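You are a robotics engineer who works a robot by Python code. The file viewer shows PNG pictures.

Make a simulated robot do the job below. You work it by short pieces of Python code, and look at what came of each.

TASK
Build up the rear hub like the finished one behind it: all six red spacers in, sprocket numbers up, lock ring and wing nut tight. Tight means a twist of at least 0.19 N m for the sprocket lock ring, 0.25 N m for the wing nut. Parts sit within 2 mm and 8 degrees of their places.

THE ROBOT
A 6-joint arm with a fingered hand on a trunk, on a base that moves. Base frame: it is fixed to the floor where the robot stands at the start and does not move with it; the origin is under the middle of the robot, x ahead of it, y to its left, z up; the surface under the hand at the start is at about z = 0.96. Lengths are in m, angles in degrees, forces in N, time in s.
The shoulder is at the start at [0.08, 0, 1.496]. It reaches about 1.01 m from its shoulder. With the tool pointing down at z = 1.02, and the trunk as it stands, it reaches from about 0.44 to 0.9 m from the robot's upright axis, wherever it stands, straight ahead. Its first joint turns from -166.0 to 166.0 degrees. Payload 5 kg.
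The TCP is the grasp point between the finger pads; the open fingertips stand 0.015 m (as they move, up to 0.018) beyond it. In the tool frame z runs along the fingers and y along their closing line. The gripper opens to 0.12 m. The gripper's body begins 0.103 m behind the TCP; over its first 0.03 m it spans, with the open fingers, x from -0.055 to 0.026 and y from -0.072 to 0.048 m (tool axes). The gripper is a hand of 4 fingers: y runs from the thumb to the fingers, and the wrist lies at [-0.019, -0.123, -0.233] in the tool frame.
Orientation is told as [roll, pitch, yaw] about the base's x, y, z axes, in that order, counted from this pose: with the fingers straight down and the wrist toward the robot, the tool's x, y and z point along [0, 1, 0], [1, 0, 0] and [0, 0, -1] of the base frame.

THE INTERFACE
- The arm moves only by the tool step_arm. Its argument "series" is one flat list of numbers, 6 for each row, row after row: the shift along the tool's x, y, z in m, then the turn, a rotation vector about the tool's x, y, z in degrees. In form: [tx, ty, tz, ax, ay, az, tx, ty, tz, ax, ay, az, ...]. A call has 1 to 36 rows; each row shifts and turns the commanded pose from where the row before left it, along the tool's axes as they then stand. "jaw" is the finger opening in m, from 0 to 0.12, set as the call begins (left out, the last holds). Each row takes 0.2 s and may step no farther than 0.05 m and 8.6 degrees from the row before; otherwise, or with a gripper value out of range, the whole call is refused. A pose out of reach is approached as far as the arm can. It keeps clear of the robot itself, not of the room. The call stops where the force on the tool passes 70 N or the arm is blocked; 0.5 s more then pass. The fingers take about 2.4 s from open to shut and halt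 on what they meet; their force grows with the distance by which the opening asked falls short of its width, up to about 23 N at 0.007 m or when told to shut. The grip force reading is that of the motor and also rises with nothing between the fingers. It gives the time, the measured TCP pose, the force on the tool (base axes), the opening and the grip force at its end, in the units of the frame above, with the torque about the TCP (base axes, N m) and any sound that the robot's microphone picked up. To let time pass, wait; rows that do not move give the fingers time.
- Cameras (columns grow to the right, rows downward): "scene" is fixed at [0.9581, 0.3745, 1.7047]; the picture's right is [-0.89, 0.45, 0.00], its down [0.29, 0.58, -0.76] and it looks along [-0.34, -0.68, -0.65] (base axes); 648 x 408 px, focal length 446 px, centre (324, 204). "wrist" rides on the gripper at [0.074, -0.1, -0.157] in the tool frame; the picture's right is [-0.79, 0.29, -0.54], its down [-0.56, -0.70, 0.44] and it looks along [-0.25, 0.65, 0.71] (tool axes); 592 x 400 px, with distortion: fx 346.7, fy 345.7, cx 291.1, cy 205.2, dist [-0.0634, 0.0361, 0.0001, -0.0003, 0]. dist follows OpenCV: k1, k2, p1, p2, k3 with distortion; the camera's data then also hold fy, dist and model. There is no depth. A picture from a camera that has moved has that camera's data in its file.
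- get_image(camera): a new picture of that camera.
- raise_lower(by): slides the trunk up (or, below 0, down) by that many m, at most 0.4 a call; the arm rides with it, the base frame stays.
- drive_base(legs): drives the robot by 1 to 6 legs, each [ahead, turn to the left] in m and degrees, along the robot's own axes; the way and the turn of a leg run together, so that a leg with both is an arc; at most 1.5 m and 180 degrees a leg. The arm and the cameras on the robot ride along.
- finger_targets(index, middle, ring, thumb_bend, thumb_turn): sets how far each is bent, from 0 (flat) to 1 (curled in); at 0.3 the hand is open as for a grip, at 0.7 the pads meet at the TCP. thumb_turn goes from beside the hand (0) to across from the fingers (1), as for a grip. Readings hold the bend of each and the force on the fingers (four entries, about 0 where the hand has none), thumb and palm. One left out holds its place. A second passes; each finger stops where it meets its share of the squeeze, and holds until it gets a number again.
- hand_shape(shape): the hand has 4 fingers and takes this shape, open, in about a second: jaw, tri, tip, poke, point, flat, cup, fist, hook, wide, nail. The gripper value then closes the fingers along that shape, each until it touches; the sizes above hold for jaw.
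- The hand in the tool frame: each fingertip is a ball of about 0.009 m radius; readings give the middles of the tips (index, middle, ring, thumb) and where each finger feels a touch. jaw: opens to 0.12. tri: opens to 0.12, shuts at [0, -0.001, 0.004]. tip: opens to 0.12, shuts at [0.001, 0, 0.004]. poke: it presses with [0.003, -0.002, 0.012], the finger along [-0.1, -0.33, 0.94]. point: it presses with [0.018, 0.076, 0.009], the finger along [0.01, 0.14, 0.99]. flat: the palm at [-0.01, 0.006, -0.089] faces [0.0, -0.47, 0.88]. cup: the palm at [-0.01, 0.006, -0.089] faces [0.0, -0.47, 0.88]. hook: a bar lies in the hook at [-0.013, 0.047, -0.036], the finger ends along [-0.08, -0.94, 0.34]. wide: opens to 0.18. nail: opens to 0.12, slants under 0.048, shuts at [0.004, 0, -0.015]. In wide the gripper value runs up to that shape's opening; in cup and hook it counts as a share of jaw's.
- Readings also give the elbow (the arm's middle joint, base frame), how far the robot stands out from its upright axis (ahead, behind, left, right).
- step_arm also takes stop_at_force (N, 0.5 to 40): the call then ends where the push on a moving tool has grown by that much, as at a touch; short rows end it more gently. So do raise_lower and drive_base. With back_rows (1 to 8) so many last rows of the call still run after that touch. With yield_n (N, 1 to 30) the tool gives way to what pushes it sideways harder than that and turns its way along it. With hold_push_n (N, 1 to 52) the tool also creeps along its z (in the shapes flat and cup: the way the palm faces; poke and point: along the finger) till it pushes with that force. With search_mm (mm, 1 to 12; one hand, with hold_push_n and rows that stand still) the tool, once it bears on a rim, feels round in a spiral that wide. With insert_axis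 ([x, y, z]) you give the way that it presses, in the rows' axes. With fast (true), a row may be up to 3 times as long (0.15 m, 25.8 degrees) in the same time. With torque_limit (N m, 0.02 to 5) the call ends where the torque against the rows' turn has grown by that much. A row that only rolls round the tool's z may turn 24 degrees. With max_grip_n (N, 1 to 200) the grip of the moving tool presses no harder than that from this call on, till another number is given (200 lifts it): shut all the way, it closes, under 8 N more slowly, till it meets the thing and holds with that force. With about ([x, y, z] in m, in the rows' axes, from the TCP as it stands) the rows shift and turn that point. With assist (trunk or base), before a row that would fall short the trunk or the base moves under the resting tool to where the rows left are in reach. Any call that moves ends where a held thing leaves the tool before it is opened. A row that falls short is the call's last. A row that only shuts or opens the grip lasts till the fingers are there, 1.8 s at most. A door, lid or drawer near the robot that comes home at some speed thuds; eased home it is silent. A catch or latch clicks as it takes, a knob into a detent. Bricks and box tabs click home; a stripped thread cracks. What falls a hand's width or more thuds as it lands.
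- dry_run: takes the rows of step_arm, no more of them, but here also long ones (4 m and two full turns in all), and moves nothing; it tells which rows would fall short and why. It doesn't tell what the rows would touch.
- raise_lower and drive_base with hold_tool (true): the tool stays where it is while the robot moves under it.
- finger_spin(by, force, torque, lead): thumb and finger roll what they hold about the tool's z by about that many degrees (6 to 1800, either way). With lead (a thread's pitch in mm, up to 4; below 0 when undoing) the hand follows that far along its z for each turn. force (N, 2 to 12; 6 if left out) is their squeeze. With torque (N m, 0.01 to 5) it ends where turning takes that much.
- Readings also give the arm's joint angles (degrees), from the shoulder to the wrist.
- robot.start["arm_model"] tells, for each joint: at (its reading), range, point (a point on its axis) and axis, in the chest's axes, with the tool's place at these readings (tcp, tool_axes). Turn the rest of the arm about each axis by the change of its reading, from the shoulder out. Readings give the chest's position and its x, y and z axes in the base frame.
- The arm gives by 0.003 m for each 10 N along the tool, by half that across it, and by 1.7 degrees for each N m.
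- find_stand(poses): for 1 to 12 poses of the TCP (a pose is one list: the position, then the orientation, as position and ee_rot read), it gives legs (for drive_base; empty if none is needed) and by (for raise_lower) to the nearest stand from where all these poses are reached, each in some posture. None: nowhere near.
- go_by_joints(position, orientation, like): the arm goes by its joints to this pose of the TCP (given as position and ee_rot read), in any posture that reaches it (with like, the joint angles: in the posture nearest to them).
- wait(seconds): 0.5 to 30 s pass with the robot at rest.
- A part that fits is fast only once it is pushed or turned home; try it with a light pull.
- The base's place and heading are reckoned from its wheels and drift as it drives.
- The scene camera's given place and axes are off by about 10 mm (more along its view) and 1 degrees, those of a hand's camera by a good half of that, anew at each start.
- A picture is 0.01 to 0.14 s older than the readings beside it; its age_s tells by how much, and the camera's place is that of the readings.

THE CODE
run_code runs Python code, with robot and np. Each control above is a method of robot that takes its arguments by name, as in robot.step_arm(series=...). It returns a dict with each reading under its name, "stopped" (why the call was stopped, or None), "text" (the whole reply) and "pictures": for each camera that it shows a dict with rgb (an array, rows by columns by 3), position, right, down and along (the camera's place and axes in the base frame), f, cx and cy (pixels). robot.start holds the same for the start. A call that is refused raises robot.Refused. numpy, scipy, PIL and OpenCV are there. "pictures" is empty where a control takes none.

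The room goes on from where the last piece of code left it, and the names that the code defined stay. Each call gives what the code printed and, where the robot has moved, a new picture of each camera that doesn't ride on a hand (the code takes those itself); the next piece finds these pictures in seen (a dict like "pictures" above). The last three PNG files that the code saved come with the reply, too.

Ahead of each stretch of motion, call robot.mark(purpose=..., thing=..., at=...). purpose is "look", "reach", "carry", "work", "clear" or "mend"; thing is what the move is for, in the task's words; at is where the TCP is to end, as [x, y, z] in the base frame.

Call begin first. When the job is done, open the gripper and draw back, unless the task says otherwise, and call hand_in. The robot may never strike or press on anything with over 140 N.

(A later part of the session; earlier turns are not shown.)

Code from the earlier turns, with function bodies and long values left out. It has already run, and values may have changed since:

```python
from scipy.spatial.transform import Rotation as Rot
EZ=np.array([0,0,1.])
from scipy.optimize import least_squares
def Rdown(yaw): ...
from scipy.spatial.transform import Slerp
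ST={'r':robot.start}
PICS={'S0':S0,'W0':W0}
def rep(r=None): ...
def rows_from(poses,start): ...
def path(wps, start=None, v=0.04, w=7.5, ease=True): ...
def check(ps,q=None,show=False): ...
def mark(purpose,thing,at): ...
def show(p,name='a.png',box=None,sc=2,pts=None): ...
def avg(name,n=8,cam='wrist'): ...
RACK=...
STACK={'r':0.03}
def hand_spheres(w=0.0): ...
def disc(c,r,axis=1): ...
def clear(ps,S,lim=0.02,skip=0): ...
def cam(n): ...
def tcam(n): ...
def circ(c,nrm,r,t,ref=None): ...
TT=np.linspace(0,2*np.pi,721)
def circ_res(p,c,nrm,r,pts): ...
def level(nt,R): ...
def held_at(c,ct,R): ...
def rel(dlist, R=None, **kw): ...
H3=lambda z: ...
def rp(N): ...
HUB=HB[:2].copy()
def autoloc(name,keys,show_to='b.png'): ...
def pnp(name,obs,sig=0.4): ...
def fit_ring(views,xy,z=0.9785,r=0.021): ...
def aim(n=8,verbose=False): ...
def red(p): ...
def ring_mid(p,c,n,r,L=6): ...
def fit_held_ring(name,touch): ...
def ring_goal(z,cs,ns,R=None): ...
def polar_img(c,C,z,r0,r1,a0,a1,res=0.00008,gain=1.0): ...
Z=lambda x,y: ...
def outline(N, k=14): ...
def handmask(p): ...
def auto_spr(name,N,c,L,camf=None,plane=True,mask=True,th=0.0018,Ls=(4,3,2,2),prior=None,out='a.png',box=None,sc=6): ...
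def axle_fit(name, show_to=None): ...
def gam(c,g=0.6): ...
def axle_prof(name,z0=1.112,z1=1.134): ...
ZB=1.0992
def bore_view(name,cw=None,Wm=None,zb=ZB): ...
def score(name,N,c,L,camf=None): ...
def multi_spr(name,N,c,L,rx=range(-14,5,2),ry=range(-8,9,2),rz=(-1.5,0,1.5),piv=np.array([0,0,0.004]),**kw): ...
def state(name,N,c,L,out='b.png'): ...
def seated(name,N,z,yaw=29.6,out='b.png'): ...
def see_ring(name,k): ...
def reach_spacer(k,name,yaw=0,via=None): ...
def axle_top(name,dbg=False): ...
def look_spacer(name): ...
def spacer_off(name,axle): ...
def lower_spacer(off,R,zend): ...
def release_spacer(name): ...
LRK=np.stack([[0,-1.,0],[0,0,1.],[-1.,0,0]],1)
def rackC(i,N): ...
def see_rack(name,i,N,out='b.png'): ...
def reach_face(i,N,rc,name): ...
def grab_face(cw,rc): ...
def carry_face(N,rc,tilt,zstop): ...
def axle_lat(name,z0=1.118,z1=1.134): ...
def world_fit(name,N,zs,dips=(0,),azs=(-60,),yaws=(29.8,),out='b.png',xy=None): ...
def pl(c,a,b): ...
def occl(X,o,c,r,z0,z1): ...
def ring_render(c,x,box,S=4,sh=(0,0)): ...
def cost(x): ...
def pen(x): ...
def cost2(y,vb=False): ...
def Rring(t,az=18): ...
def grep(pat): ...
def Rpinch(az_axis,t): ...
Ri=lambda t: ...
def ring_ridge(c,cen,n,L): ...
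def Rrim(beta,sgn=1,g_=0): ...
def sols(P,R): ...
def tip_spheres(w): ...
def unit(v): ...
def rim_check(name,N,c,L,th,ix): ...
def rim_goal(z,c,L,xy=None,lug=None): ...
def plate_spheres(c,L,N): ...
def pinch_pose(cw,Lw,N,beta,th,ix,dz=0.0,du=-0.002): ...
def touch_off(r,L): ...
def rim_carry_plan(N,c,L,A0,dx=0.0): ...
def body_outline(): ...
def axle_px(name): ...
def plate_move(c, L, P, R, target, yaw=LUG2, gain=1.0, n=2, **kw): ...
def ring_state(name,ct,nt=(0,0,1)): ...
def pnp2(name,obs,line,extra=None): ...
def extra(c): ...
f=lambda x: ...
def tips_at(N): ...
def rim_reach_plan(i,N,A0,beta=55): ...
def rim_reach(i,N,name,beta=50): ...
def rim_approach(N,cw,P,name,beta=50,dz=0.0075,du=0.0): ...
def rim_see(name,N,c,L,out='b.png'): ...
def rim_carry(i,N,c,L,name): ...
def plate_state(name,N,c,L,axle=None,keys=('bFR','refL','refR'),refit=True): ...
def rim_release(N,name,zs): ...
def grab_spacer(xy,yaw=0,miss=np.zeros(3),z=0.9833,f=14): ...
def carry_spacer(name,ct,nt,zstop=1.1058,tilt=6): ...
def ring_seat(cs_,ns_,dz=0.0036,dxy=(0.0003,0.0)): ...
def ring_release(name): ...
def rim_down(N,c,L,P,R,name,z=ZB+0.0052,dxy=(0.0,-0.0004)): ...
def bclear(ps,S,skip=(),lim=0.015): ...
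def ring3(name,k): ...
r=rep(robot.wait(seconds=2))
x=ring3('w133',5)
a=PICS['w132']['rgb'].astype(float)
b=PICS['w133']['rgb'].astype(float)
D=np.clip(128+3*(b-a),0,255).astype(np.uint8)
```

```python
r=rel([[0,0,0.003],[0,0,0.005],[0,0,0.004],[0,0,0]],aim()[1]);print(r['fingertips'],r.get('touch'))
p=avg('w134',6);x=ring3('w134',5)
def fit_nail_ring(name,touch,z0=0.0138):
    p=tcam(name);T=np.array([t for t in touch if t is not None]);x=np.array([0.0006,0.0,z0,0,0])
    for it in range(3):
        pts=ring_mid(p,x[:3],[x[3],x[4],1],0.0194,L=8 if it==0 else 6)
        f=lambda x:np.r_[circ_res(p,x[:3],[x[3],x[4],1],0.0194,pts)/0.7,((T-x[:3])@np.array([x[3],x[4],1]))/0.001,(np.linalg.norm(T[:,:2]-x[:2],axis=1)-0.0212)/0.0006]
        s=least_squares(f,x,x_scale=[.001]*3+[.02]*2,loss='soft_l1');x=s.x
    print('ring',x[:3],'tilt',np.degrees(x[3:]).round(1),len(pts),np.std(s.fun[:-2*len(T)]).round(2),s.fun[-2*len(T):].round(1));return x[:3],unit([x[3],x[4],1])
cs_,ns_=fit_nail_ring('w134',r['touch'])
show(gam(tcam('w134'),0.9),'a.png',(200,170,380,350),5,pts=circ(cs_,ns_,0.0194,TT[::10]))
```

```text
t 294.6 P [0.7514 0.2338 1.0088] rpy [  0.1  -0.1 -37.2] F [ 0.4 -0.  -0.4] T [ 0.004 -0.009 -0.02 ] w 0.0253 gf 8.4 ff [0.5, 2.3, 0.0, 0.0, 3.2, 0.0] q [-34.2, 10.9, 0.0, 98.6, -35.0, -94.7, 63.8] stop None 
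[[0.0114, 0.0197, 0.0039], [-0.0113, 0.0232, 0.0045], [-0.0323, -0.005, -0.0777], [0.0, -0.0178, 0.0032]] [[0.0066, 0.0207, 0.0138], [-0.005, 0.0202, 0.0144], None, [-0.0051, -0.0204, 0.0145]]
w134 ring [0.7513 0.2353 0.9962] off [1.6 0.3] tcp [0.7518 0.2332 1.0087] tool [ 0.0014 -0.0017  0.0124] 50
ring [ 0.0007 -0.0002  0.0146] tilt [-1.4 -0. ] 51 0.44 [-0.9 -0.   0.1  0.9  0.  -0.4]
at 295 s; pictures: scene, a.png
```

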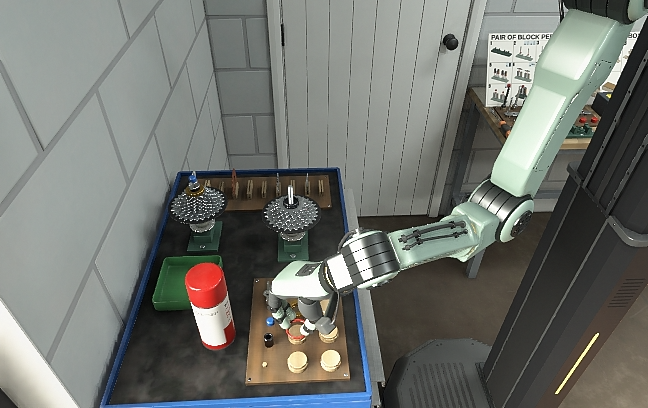

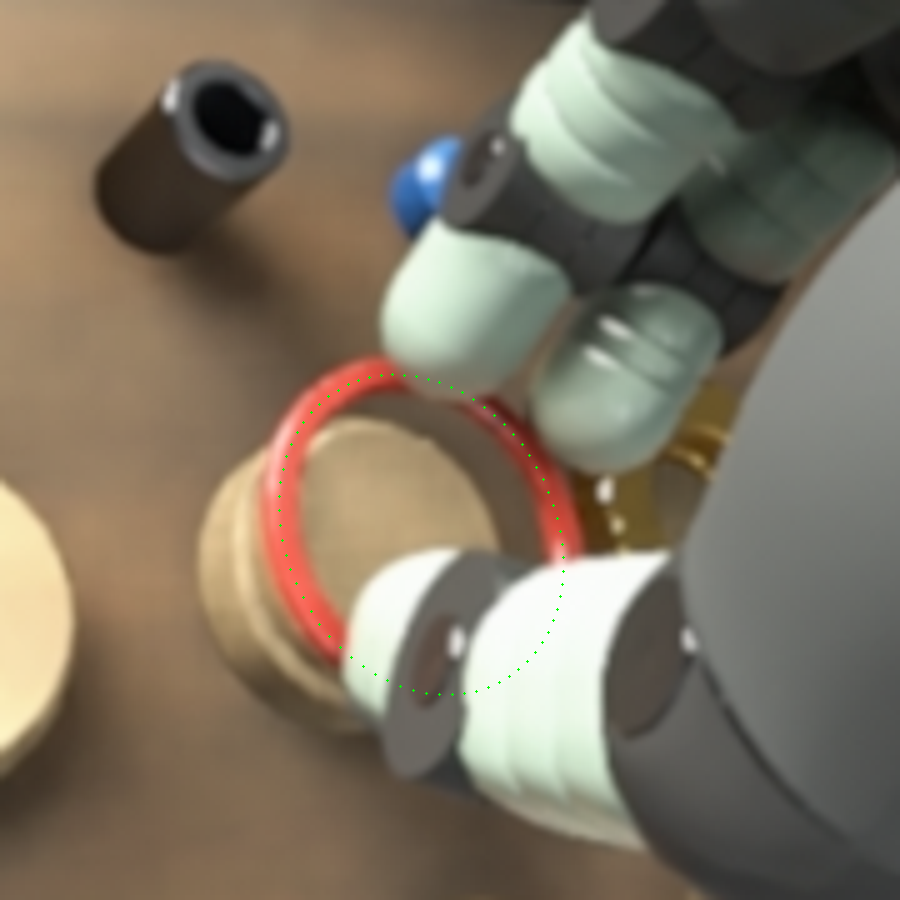

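```python
A0=aim();P=A0[0];ct=cs_;RH=level(-np.array(ns_),Rdown(-20));sl=Slerp([0,1],Rot.from_matrix([A0[1],RH]));Ri=lambda t:sl(t).as_matrix()
end=held_at(H3(1.1068)+[0.0003,-0.0008,0],ct,RH);sh=-0.003*RH[:,1]*[1,1,0]
d=np.r_[HUB,0]-np.r_[P[:2],0]
wps=[(P+d*0.06+[0,0,0.04],Ri(0.15)),(P+d*0.42+[0,0,1.145-P[2]],Ri(0.65)),(P+d*0.80+[0,0,1.179-P[2]],Ri(0.97)),(end[0]*[1,1,0]+sh+[0,0,1.172],RH),(end[0]*[1,1,0]+sh+[0,0,1.14],RH),(end[0]+sh*0.8+[0,0,0.006],RH),end]
ps=path(wps[:4],A0,v=0.032);ps+=path(wps[4:],ps[-1],v=0.016)
assert check(ps);clear(ps[1:],hand_spheres(0.021),0.012);clear(ps[1:],disc(ct,0.021,2),0.012);bclear(ps,disc(ct,0.021,2))
mark('carry','red spacer',np.r_[HUB,1.111])
r=rep(robot.step_arm(series=rows_from(ps,A0)+[0.]*6));print(r['fingertips'],r.get('touch'))
p=avg('w135',6);cs_,ns_=fit_nail_ring('w135',r['touch'])
obs=autoloc('w135',['bFR','refL']);obs['axle']=axle_px('w135');P,R=pnp('w135',obs);print((P+R@cs_-H3(ZB))*1000,-R@ns_)
show(gam(cam('w135'),0.7),'a.png',(230,210,360,340),7,pts=np.r_[circ(P+R@cs_,R@ns_,0.0194,TT[::12]),body_outline()[::2],circ(H3(1.1386),EZ,0.005,TT[::20])])
avg('Stmp',6,'scene');show(gam(cam('Stmp'),0.8),'b.png',(270,178,310,218),22,pts=circ(P+R@cs_,R@ns_,0.0194,TT[::12]))
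```

```text
rows 17 margin [131.  73.  17. 130.   8. 112.] err 0.0 maxstep [5. 1. 5. 4. 2. 6.] end [  6.   7. 124.  -7. -95.  11.]
clear {'hub': (0.0033, 15)}
clear {'hub': (0.0064, 15)}
{}
t 298.5 P [ 0.7622 -0.0169  1.121 ] rpy [  1.2  -0.3 -20.3] F [ 0.6  0.3 -0.7] T [-0.01  -0.026 -0.02 ] w 0.0256 gf 7.9 ff [0.6, 2.2, 0.0, 0.0, 3.0, 0.0] q [5.6, 7.2, 0.0, 124.4, -8.0, -95.1, 11.8] stop None 
[[0.0114, 0.0197, 0.0039], [-0.0113, 0.0232, 0.0045], [-0.0323, -0.005, -0.0777], [0.0002, -0.0174, 0.0012]] [[0.0081, 0.0208, 0.0139], [-0.0058, 0.0198, 0.0136], None, [-0.0034, -0.0192, 0.0137]]
ring [0.0017 0.0001 0.0145] tilt [-5.6  1.8] 36 0.36 [-0.6  0.4 -0.9  0.8 -0.2 -2.1]
pnp ['bFR', 'refL', 'axle'] [ 0.   1.5 -0.7 -0.4  2.3 -0.3] [-1.   0.5  1.   1.4 -0.5 -0.9]
[1.3552 0.7016 7.4195] [-0.0041  0.0853  0.9964]
at 299 s; pictures: scene, a.png, b.png
```

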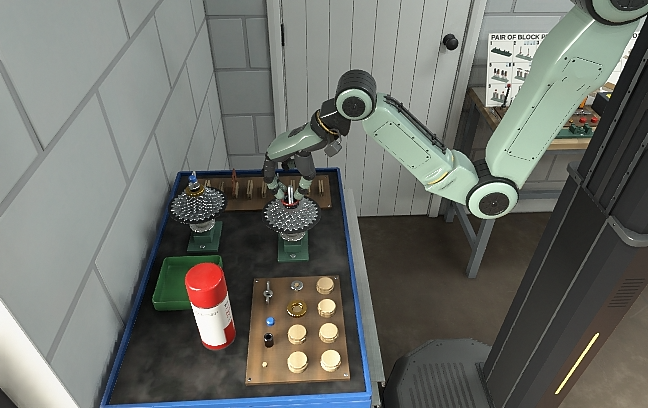

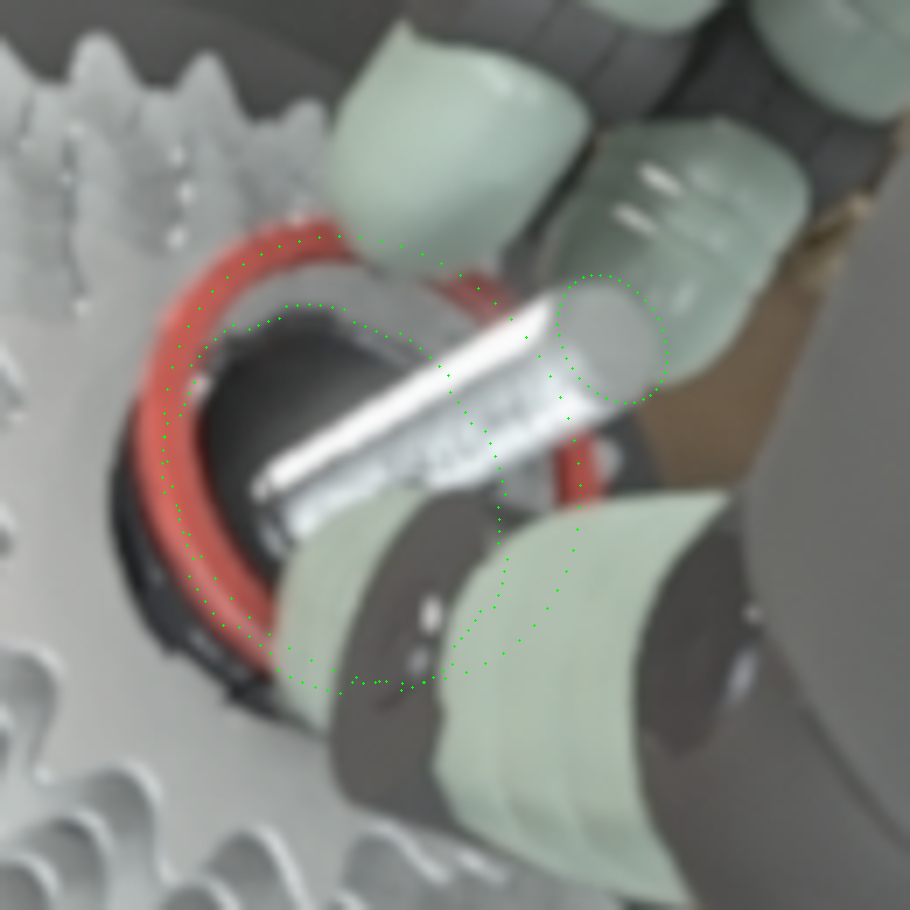

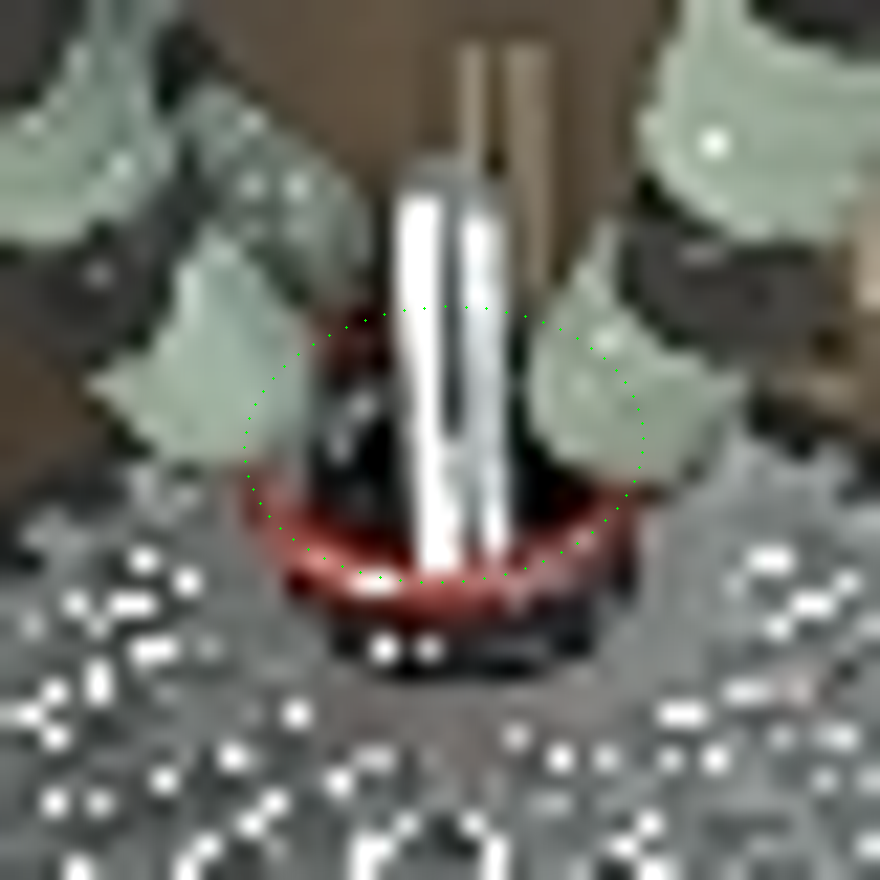

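```python
def nail_ring_state(name):
    r=ST['r'];p=avg(name,6);cs_,ns_=fit_nail_ring(name,r['touch'])
    obs=autoloc(name,['bFR','refL']);obs['axle']=axle_px(name);P,R=pnp(name,obs);print('offset',((P+R@cs_-H3(ZB))*1000).round(1),'normal',(-R@ns_).round(3))
    show(gam(cam(name),0.7),'a.png',(230,210,360,340),7,pts=np.r_[circ(P+R@cs_,R@ns_,0.0194,TT[::12]),body_outline()[::2],circ(H3(1.1386),EZ,0.005,TT[::20])])
    avg('Stmp',6,'scene');show(gam(cam('Stmp'),0.8),'b.png',(270,178,310,218),22,pts=circ(P+R@cs_,R@ns_,0.0194,TT[::12]));return cs_,ns_,P,R
r=rel([[-0.0004,-0.0002,-0.002],[-0.0002,-0.0001,-0.002],[0,0,-0.001],[0,0,0]],R,stop_at_force=2.5);print(r['fingertips'],r.get('touch'))
cs_,ns_,P,R=nail_ring_state('w136')
```

```text
t 299.5 P [ 0.7613 -0.0151  1.1155] rpy [  1.2  -0.3 -20.3] F [-0.1 -0.   1. ] T [ 0.01   0.026 -0.02 ] w 0.0256 gf 8.8 ff [0.7, 2.2, 0.1, 0.0, 2.9, 0.0] q [5.5, 6.6, 0.0, 124.1, -8.0, -94.2, 12.1] stop None 
[[0.0114, 0.0197, 0.0039], [-0.0113, 0.0232, 0.0045], [-0.0323, -0.005, -0.0777], [0.0002, -0.0174, 0.0012]] [[0.0075, 0.0203, 0.0139], [-0.0055, 0.0204, 0.0125], None, [-0.0037, -0.0201, 0.0139]]
ring [ 0.0017 -0.      0.0143] tilt [-5.5  1.8] 35 0.27 [-0.3 -0.4 -0.5 -0.1  0.8 -0.7]
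pnp ['bFR', 'refL', 'axle'] [-0.1  1.5 -0.8 -0.7  2.3 -0.6] [-1.4  0.7  2.3  1.3 -0.7 -0.9]
offset [0.9 1.5 1.1] normal [-0.005  0.083  0.997]
at 300 s; pictures: scene, a.png, b.png
```

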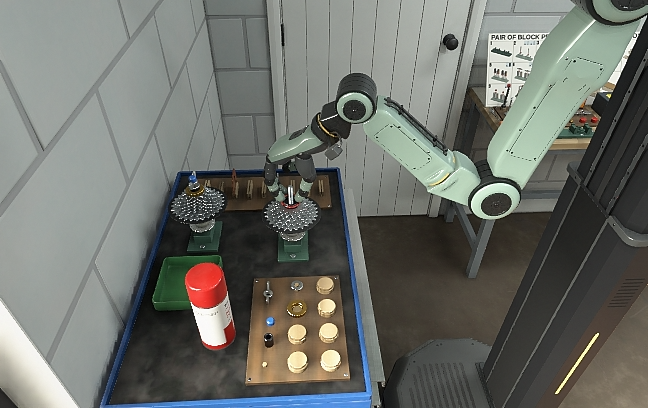

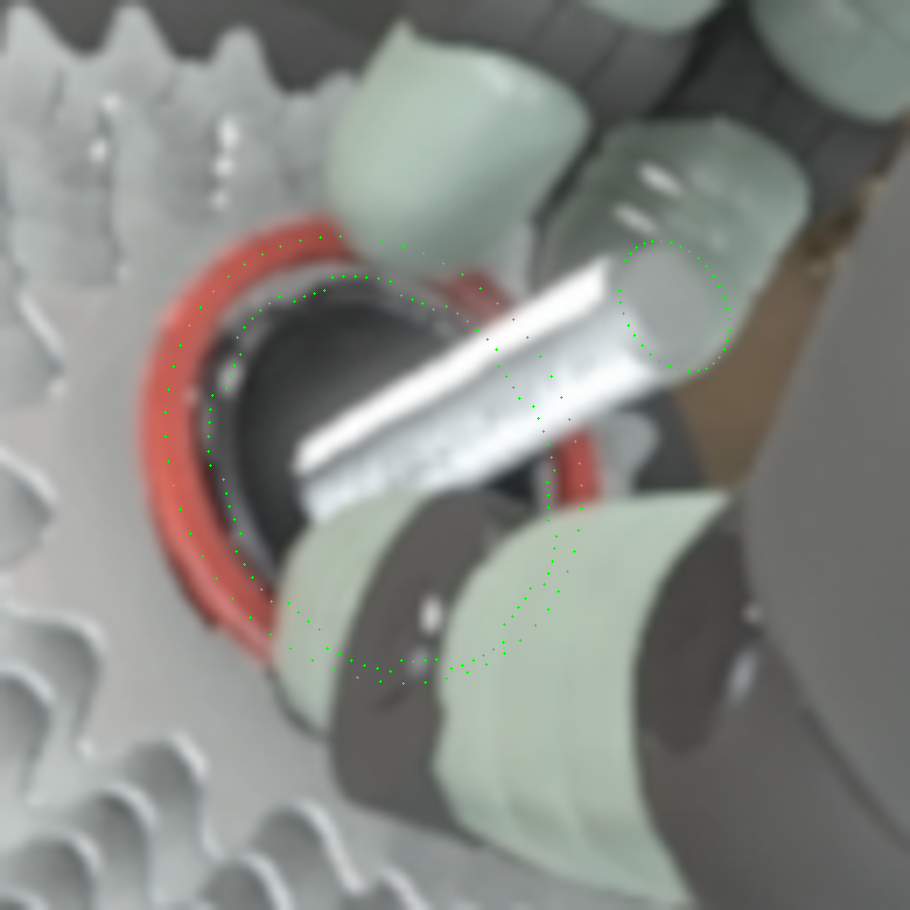

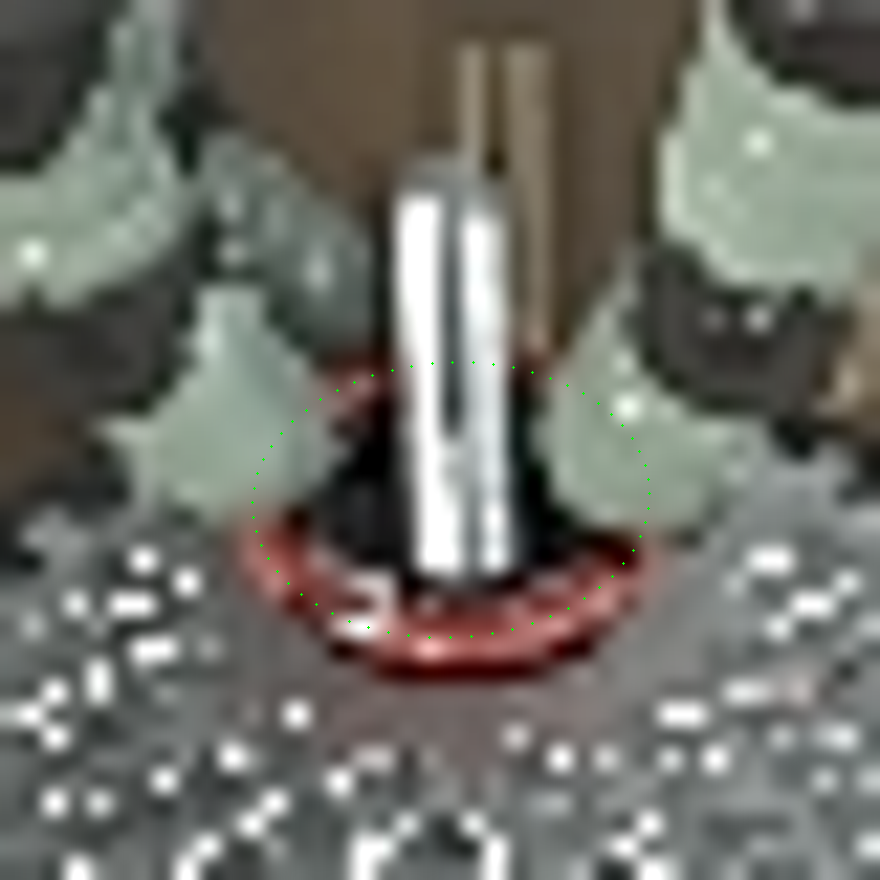

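```python
r=rel([[-0.0001,-0.0006,0.0],[-0.0001,-0.0006,-0.0002],[0,-0.0001,-0.0006],[0,0,0]],R,stop_at_force=2.5);print(r['fingertips'],r.get('touch'))
cs_,ns_,P,R=nail_ring_state('w137')
```

```text
t 300.5 P [ 0.7617 -0.0181  1.1148] rpy [  1.2  -0.3 -20.3] F [-0.3  0.4  0.7] T [0.021 0.053 0.02 ] w 0.0256 gf 8.1 ff [1.0, 1.8, 0.1, 0.1, 3.4, 0.0] q [5.9, 6.7, 0.0, 123.7, -7.8, -93.9, 11.8] stop None 
[[0.0114, 0.0197, 0.0039], [-0.0113, 0.0232, 0.0045], [-0.0323, -0.005, -0.0777], [0.0002, -0.0174, 0.0012]] [[0.008, 0.0202, 0.014], [-0.0065, 0.0203, 0.0128], None, [-0.0031, -0.0201, 0.0144]]
ring [0.0018 0.0002 0.0144] tilt [-3.8  2.5] 33 0.36 [ 0.1 -0.2 -0.6 -0.5  0.9 -0.5]
pnp ['bFR', 'refL', 'axle'] [-0.4  1.2 -0.   1.2  0.3 -0.3] [-1.6 -0.9  0.5  1.1  0.1  0.2]
offset [ 1.2 -1.1  1. ] normal [-0.028  0.058  0.998]
at 301 s; pictures: scene, a.png, b.png
```

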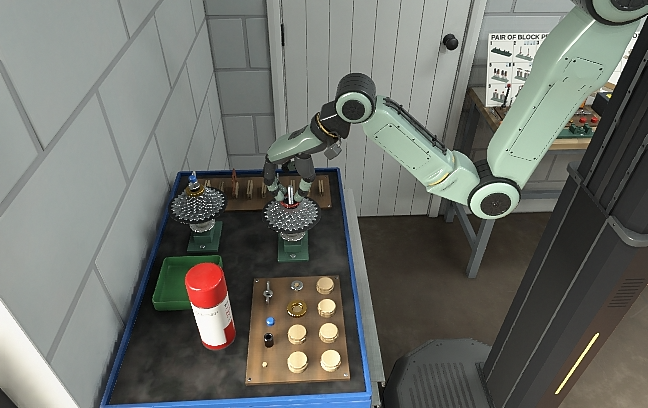

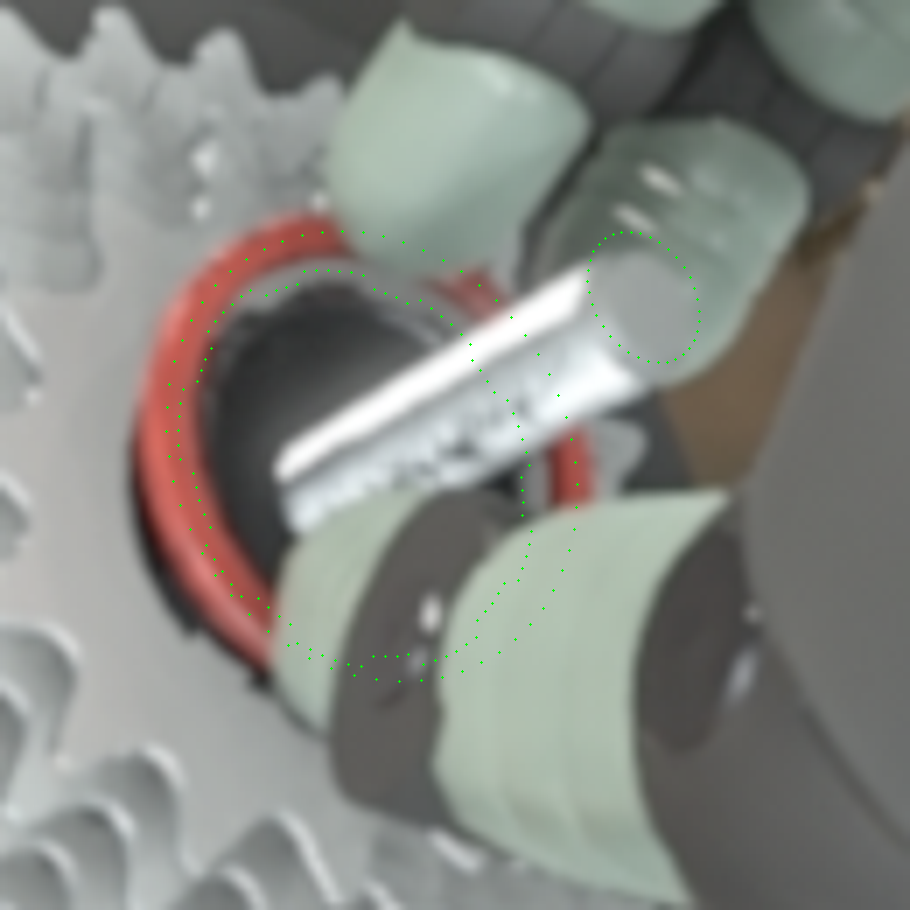

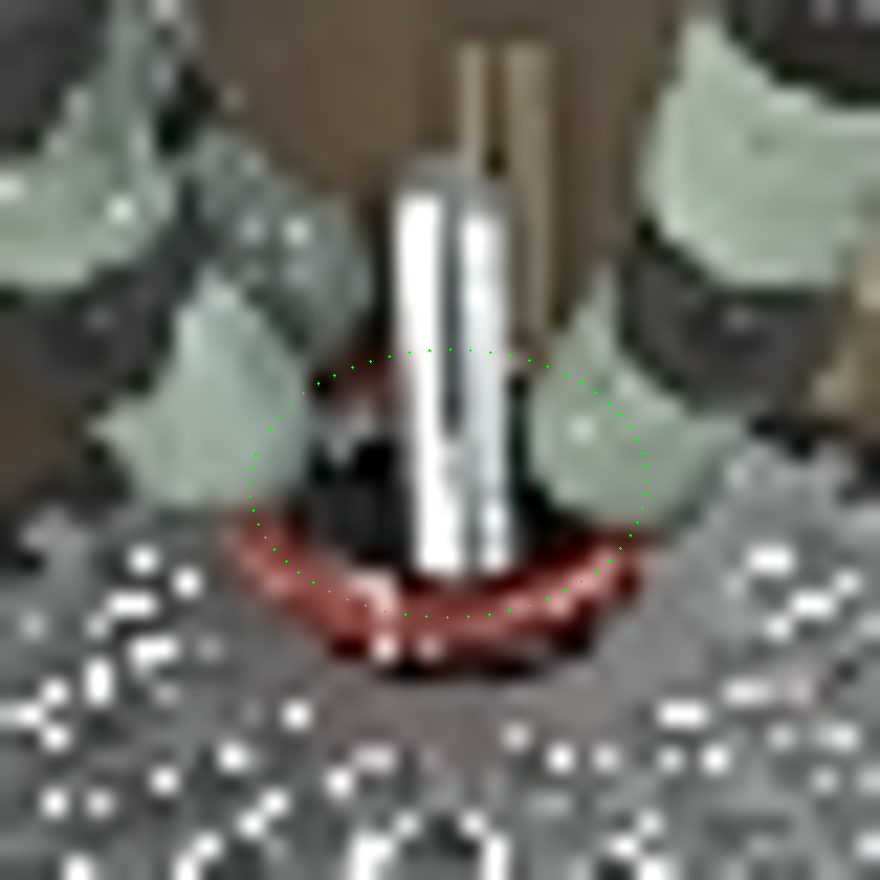

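```python
r=rel([[-0.0003,0.0004,0.0],[-0.0003,0.0003,-0.0003],[0,0,-0.0005],[0,0,-0.0005],[0,0,0]],R,stop_at_force=2.5);print(r['fingertips'],r.get('touch'))
cs_,ns_,P,R=nail_ring_state('w138')
```

```text
t 301.8 P [ 0.7609 -0.0161  1.1143] rpy [  1.2  -0.3 -20.3] F [ 0.9 -0.3 -0.2] T [-0.01  -0.026  0.01 ] w 0.0256 gf 8.9 ff [0.9, 2.2, 0.0, 0.1, 3.2, 0.0] q [5.7, 6.4, 0.0, 123.8, -7.9, -93.7, 11.9] stop None 
[[0.0114, 0.0197, 0.0039], [-0.0113, 0.0232, 0.0045], [-0.0323, -0.005, -0.0777], [0.0002, -0.0174, 0.0012]] [[0.0087, 0.0202, 0.0139], [-0.0055, 0.0201, 0.0128], None, [-0.0029, -0.0193, 0.0139]]
ring [0.0019 0.0001 0.0143] tilt [-3.1  2.1] 34 0.26 [-0.  -0.4 -0.8  0.   0.2 -2. ]
pnp ['bFR', 'refL', 'axle'] [-0.2  0.1  0.3  0.8 -0.  -0.6] [-0.8 -1.   0.5  0.9  0.3  0.2]
offset [-0.   0.4  0.7] normal [-0.025  0.045  0.999]
at 302 s; pictures: scene, a.png, b.png
```

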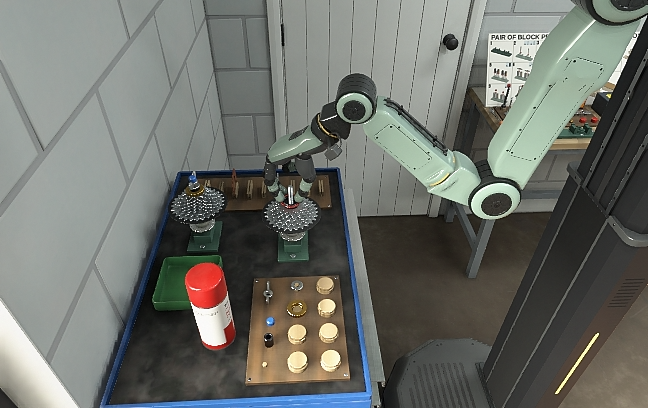

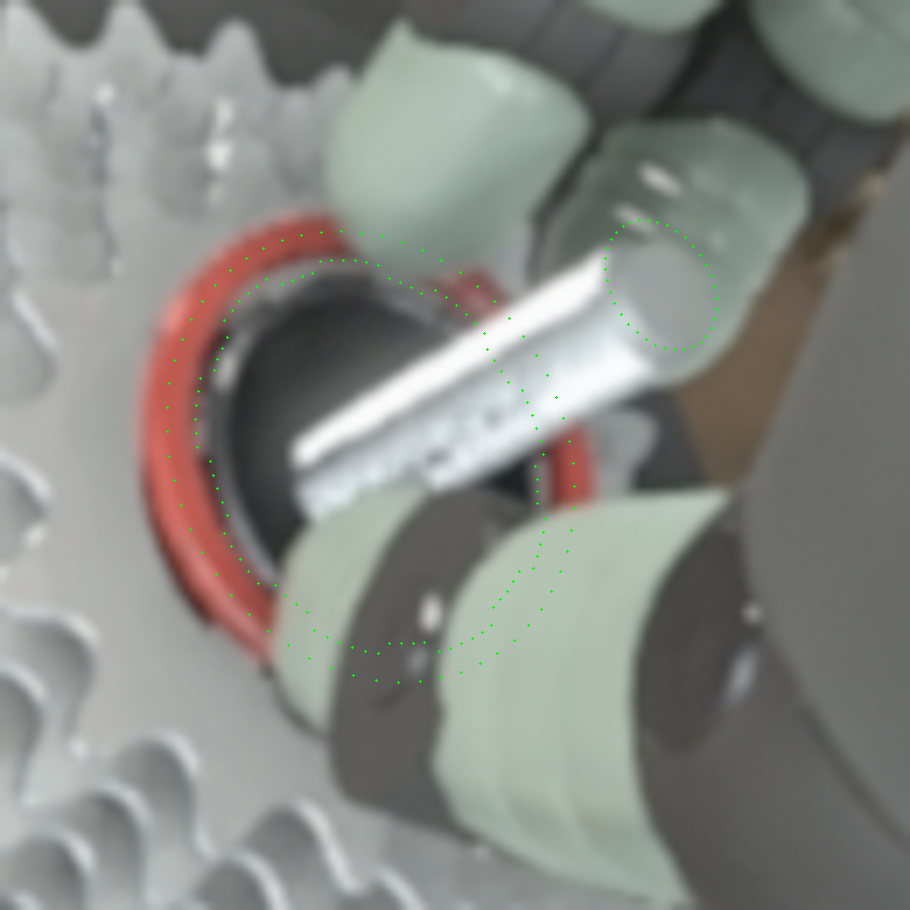

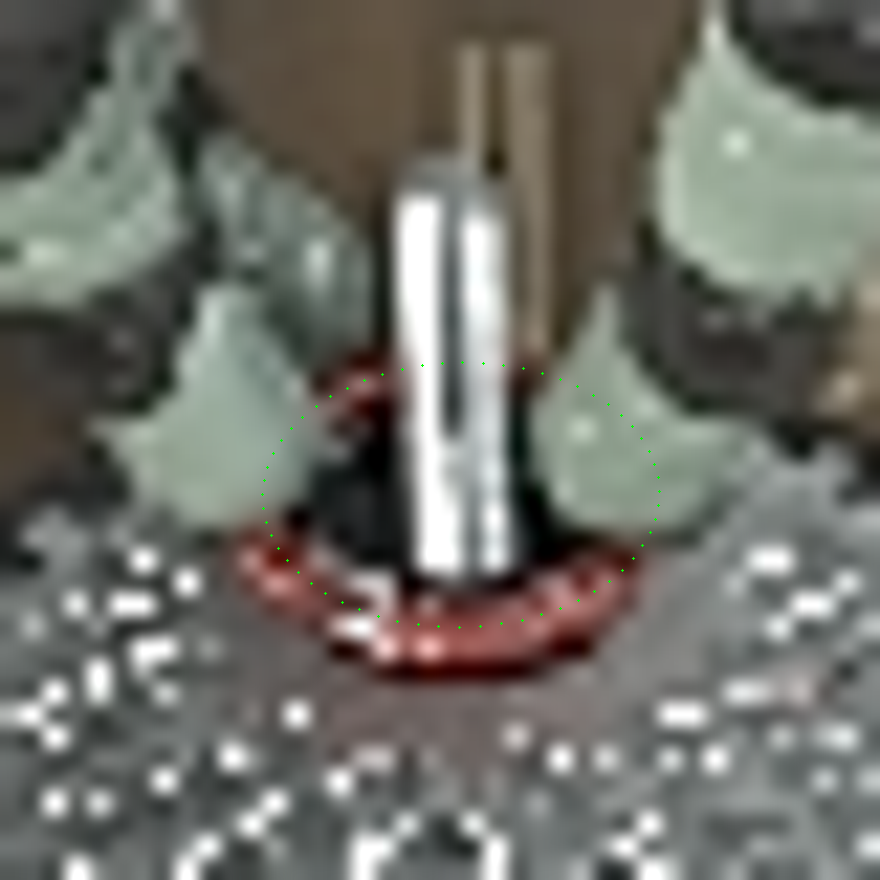

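```python
r=rel([[-0.0002,0,-0.0008],[-0.0001,0,-0.0008],[0,0,-0.0008],[0,0,0]],R,stop_at_force=2.5);print(r['fingertips'],r.get('touch'))
cs_,ns_,P,R=nail_ring_state('w139')
```

```text
t 302.8 P [ 0.7594 -0.0165  1.1108] rpy [  1.2  -0.3 -20.3] F [-0.9 -0.3  0.7] T [ 0.011  0.049 -0.01 ] w 0.0256 gf 8.4 ff [0.8, 2.1, 0.1, 0.0, 3.7, 0.0] q [5.7, 6.2, 0.0, 123.7, -7.9, -93.3, 12.0] stop None 
[[0.0114, 0.0197, 0.0039], [-0.0113, 0.0232, 0.0045], [-0.0323, -0.005, -0.0777], [0.0002, -0.0174, 0.0012]] [[0.0077, 0.0197, 0.014], [-0.0063, 0.0204, 0.0129], None, [-0.0016, -0.0191, 0.0123]]
ring [0.0019 0.0003 0.014 ] tilt [-5.   1.6] 31 0.17 [ 0.1  0.2 -1.9 -1.6  0.8 -2.4]
pnp ['bFR', 'refL', 'axle'] [ 1.1  1.5 -0.4 -0.9  2.7 -0.7] [-0.9  0.6  1.6  1.4 -0.7 -1.7]
offset [ 0.7  0.5 -2. ] normal [-0.005  0.075  0.997]
at 303 s; pictures: scene, a.png, b.png
```

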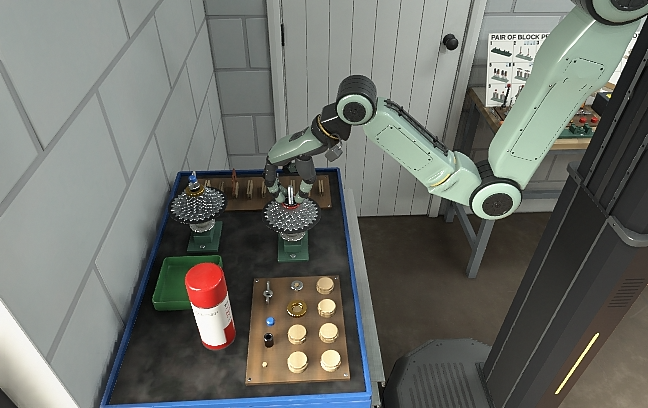

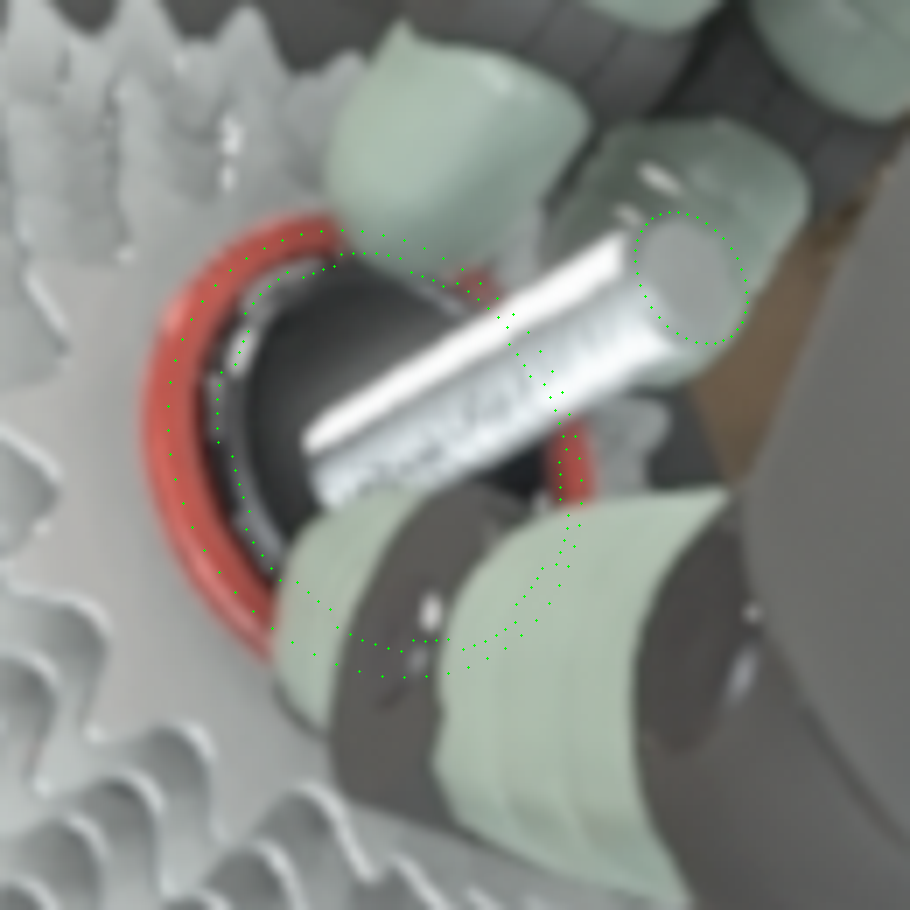

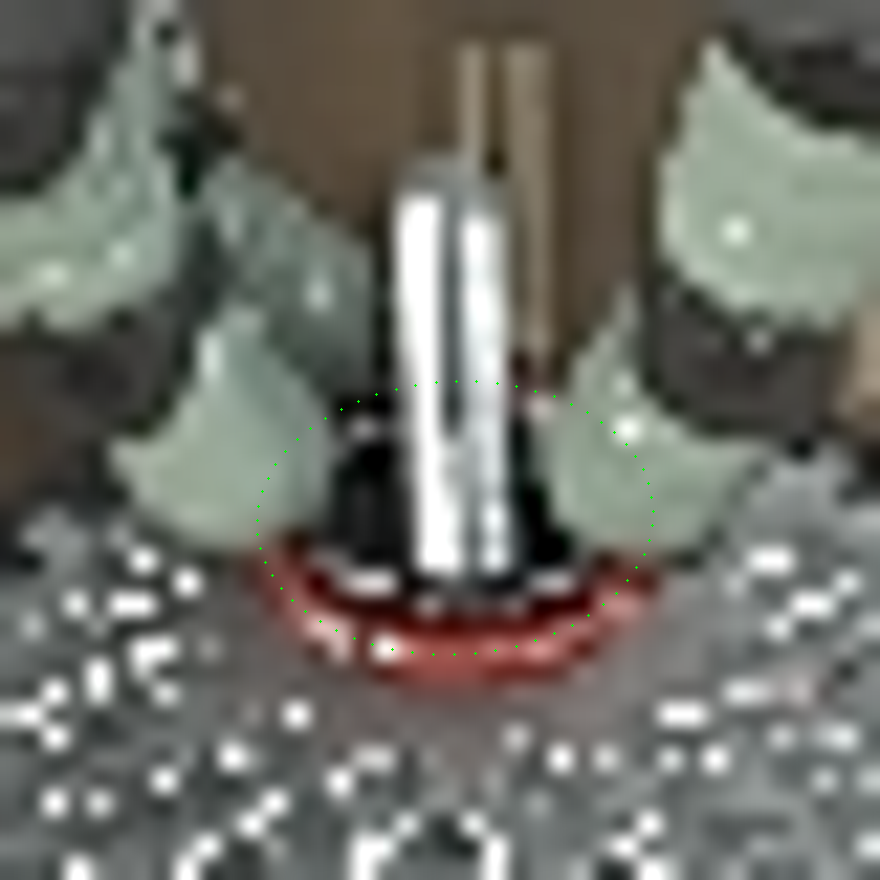

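```python
A0=aim();mark('clear','red spacer',H3(1.165))
sh=-0.002*A0[1][:,1]*[1,1,0]
ps=[(A0[0]+[0,0,0.0003],A0[1]),(A0[0]+[0,0,0.001],A0[1]),(A0[0]+[0,0,0.004],A0[1])];ps+=path([(np.r_[HUB-[0.001,0.002],1.138],Rdown(-14)),(np.r_[HUB-[0.002,0.004],1.164],Rdown(-4))],ps[-1],v=0.02,w=7)
assert check(ps)
r=rep(robot.step_arm(series=rows_from(ps,A0),jaw=0.05,max_grip_n=200))
p=avg('w140',6);s=avg('Stmp',8,'scene')
show(gam(cam('w140'),0.9),'a.png',(130,200,330,390),4.5)
show(gam(cam('Stmp'),0.8),'b.png',(255,170,325,240),13)
print(RACK,LRK)
```

```text
rows 7 margin [153.  72.  20. 157.  13. 160.] err 0.0 maxstep [2. 2. 1. 5. 3. 6.] end [  11.   12.  127.    4. -102.   -5.]
t 305.3 P [ 0.7576 -0.019   1.1655] rpy [-0.1 -0.1 -4.2] F [ 0.2 -0.1 -0.6] T [ 0.036 -0.006  0.02 ] w 0.05 gf 0.0 ff [0.0, 0.0, 0.0, 0.0, 0.1, 0.0] q [10.6, 11.6, 0.0, 127.7, 3.8, -102.4, -4.3] stop None 
{1: (11, 0.025), 3: (13, 0.029), 6: (0, 0.037)} [[ 0.  0. -1.]
 [-1.  0.  0.]
 [ 0.  1.  0.]]
at 305 s; pictures: scene, a.png, b.png
```

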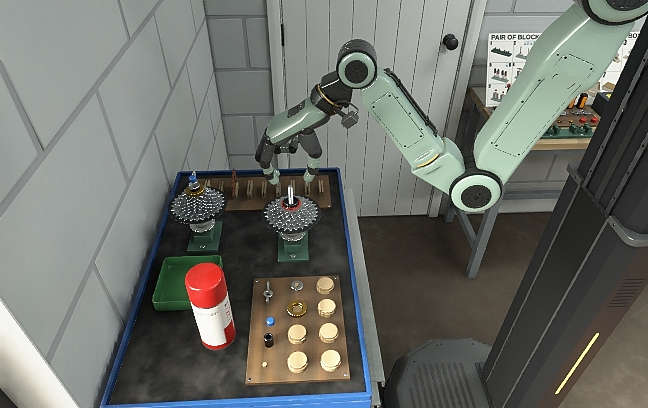

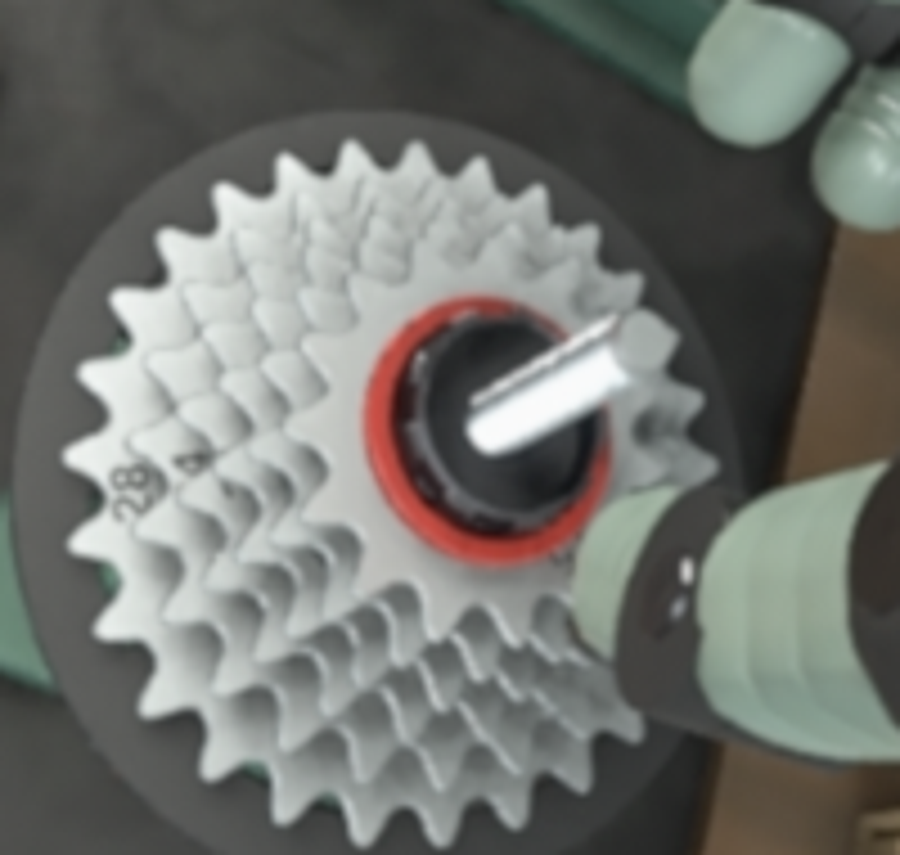

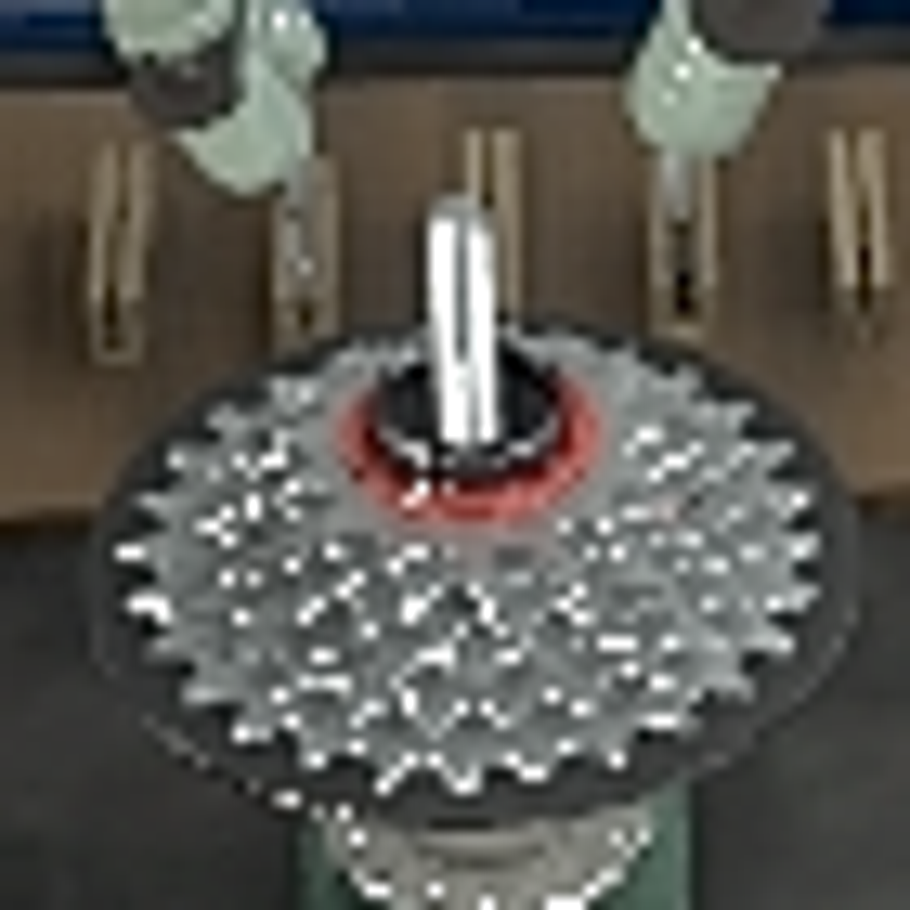

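```python
obs=autoloc('w140',['bFR','refL']);obs['axle']=axle_px('w140');P,R=pnp('w140',obs)
c=cam('w140');x=np.r_[HUB,1.0938]
for it in range(3):
    pts=ring_mid(c,x,EZ,0.0194,L=8 if it==0 else 6)
    x=least_squares(lambda y:np.r_[circ_res(c,y,EZ,0.0194,pts),(y[:2]-HUB)/0.0004],x,x_scale=0.001,loss='soft_l1',f_scale=0.5).x
print(x,len(pts))
STACK['discs'].append((0.021,1.0953))
ps,G=rim_reach_plan(3,13,aim(),52);check(ps+[G]);clear(ps+[G],tip_spheres(2*rp(13)+0.003),0.03)
show(gam(c,0.9),'a.png',(190,240,300,340),9,pts=np.r_[circ(x,EZ,0.0194,TT[::12]),body_outline()[::2]])
```

```text
pnp ['bFR', 'refL', 'axle'] [ 0.4  1.1 -0.2 -0.2  0.7 -0.6] [-0.4 -0.1  0.5  1.2 -0.5 -0.9]
[ 0.7608 -0.014   1.0929] 53
rows 20 margin [115.  79.  21. 102.   6.  18.] err 0.0 maxstep [ 3.  2.  6.  5.  2. 12.] end [  47.   20.   71.   61.  -92. -154.]
clear {'table': (0.0164, 19), 'hub': (0.0284, 0), 's1': (0.0216, 19), 's3': (-0.0009, 19)}
at 305 s; pictures: scene, a.png
```

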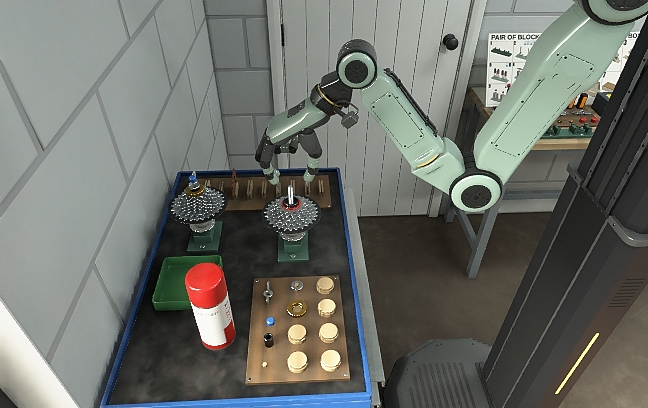

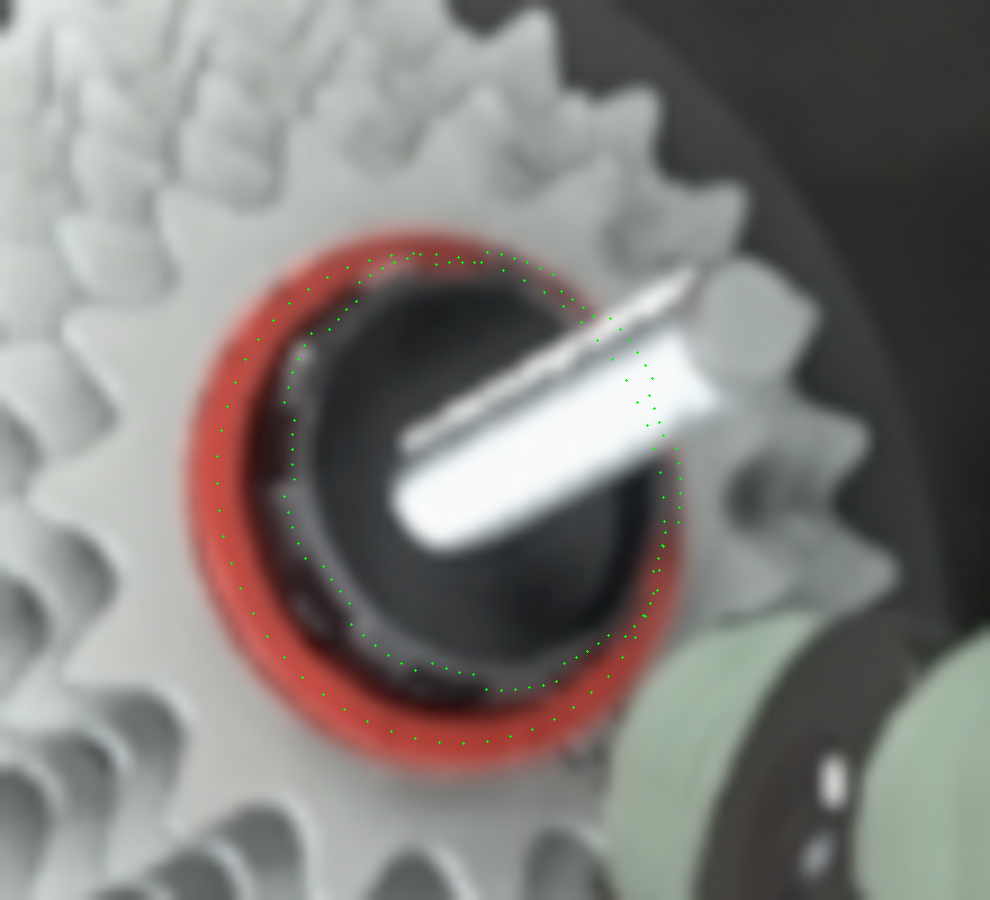

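```python
cw,Lw,P,R=rim_reach(3,13,'w141',beta=52)
```

```text
rows 20 margin [115.  79.  21. 102.   6.  18.] err 0.0 maxstep [ 3.  2.  6.  5.  2. 12.] end [  47.   20.   71.   61.  -92. -154.]
clear {'table': (0.0164, 19), 's3': (-0.0009, 19)}
t 310.5 P [ 0.7874 -0.2134  1.0143] rpy [-52.1  -0.6  90.7] F [-0.3  1.8  0.2] T [0.01  0.026 0.03 ] w 0.0574 gf 0.1 ff [0.0, 0.0, 0.0, 0.1, 0.0, 0.0] q [47.6, 19.5, 0.0, 74.7, 61.2, -93.9, -151.8] stop None 
[[-0.0005, 0.0385, 0.0047], [-0.0115, -0.0035, -0.0561], [-0.0327, -0.0079, -0.0649], [0.0, -0.0394, 0.0028]]
miss [-0.0005  0.0007  0.0007]
fit c [ 0.8034 -0.2124  0.9952] rot [-0.5  1.  -0.1] n 191 med 0.4
rack 3 13 [ 0.8034 -0.2124  0.9952] [0.002  0.0013 0.0003] axes [-0.5  1.  -0.1]
at 311 s; pictures: scene, c.png, b.png
```

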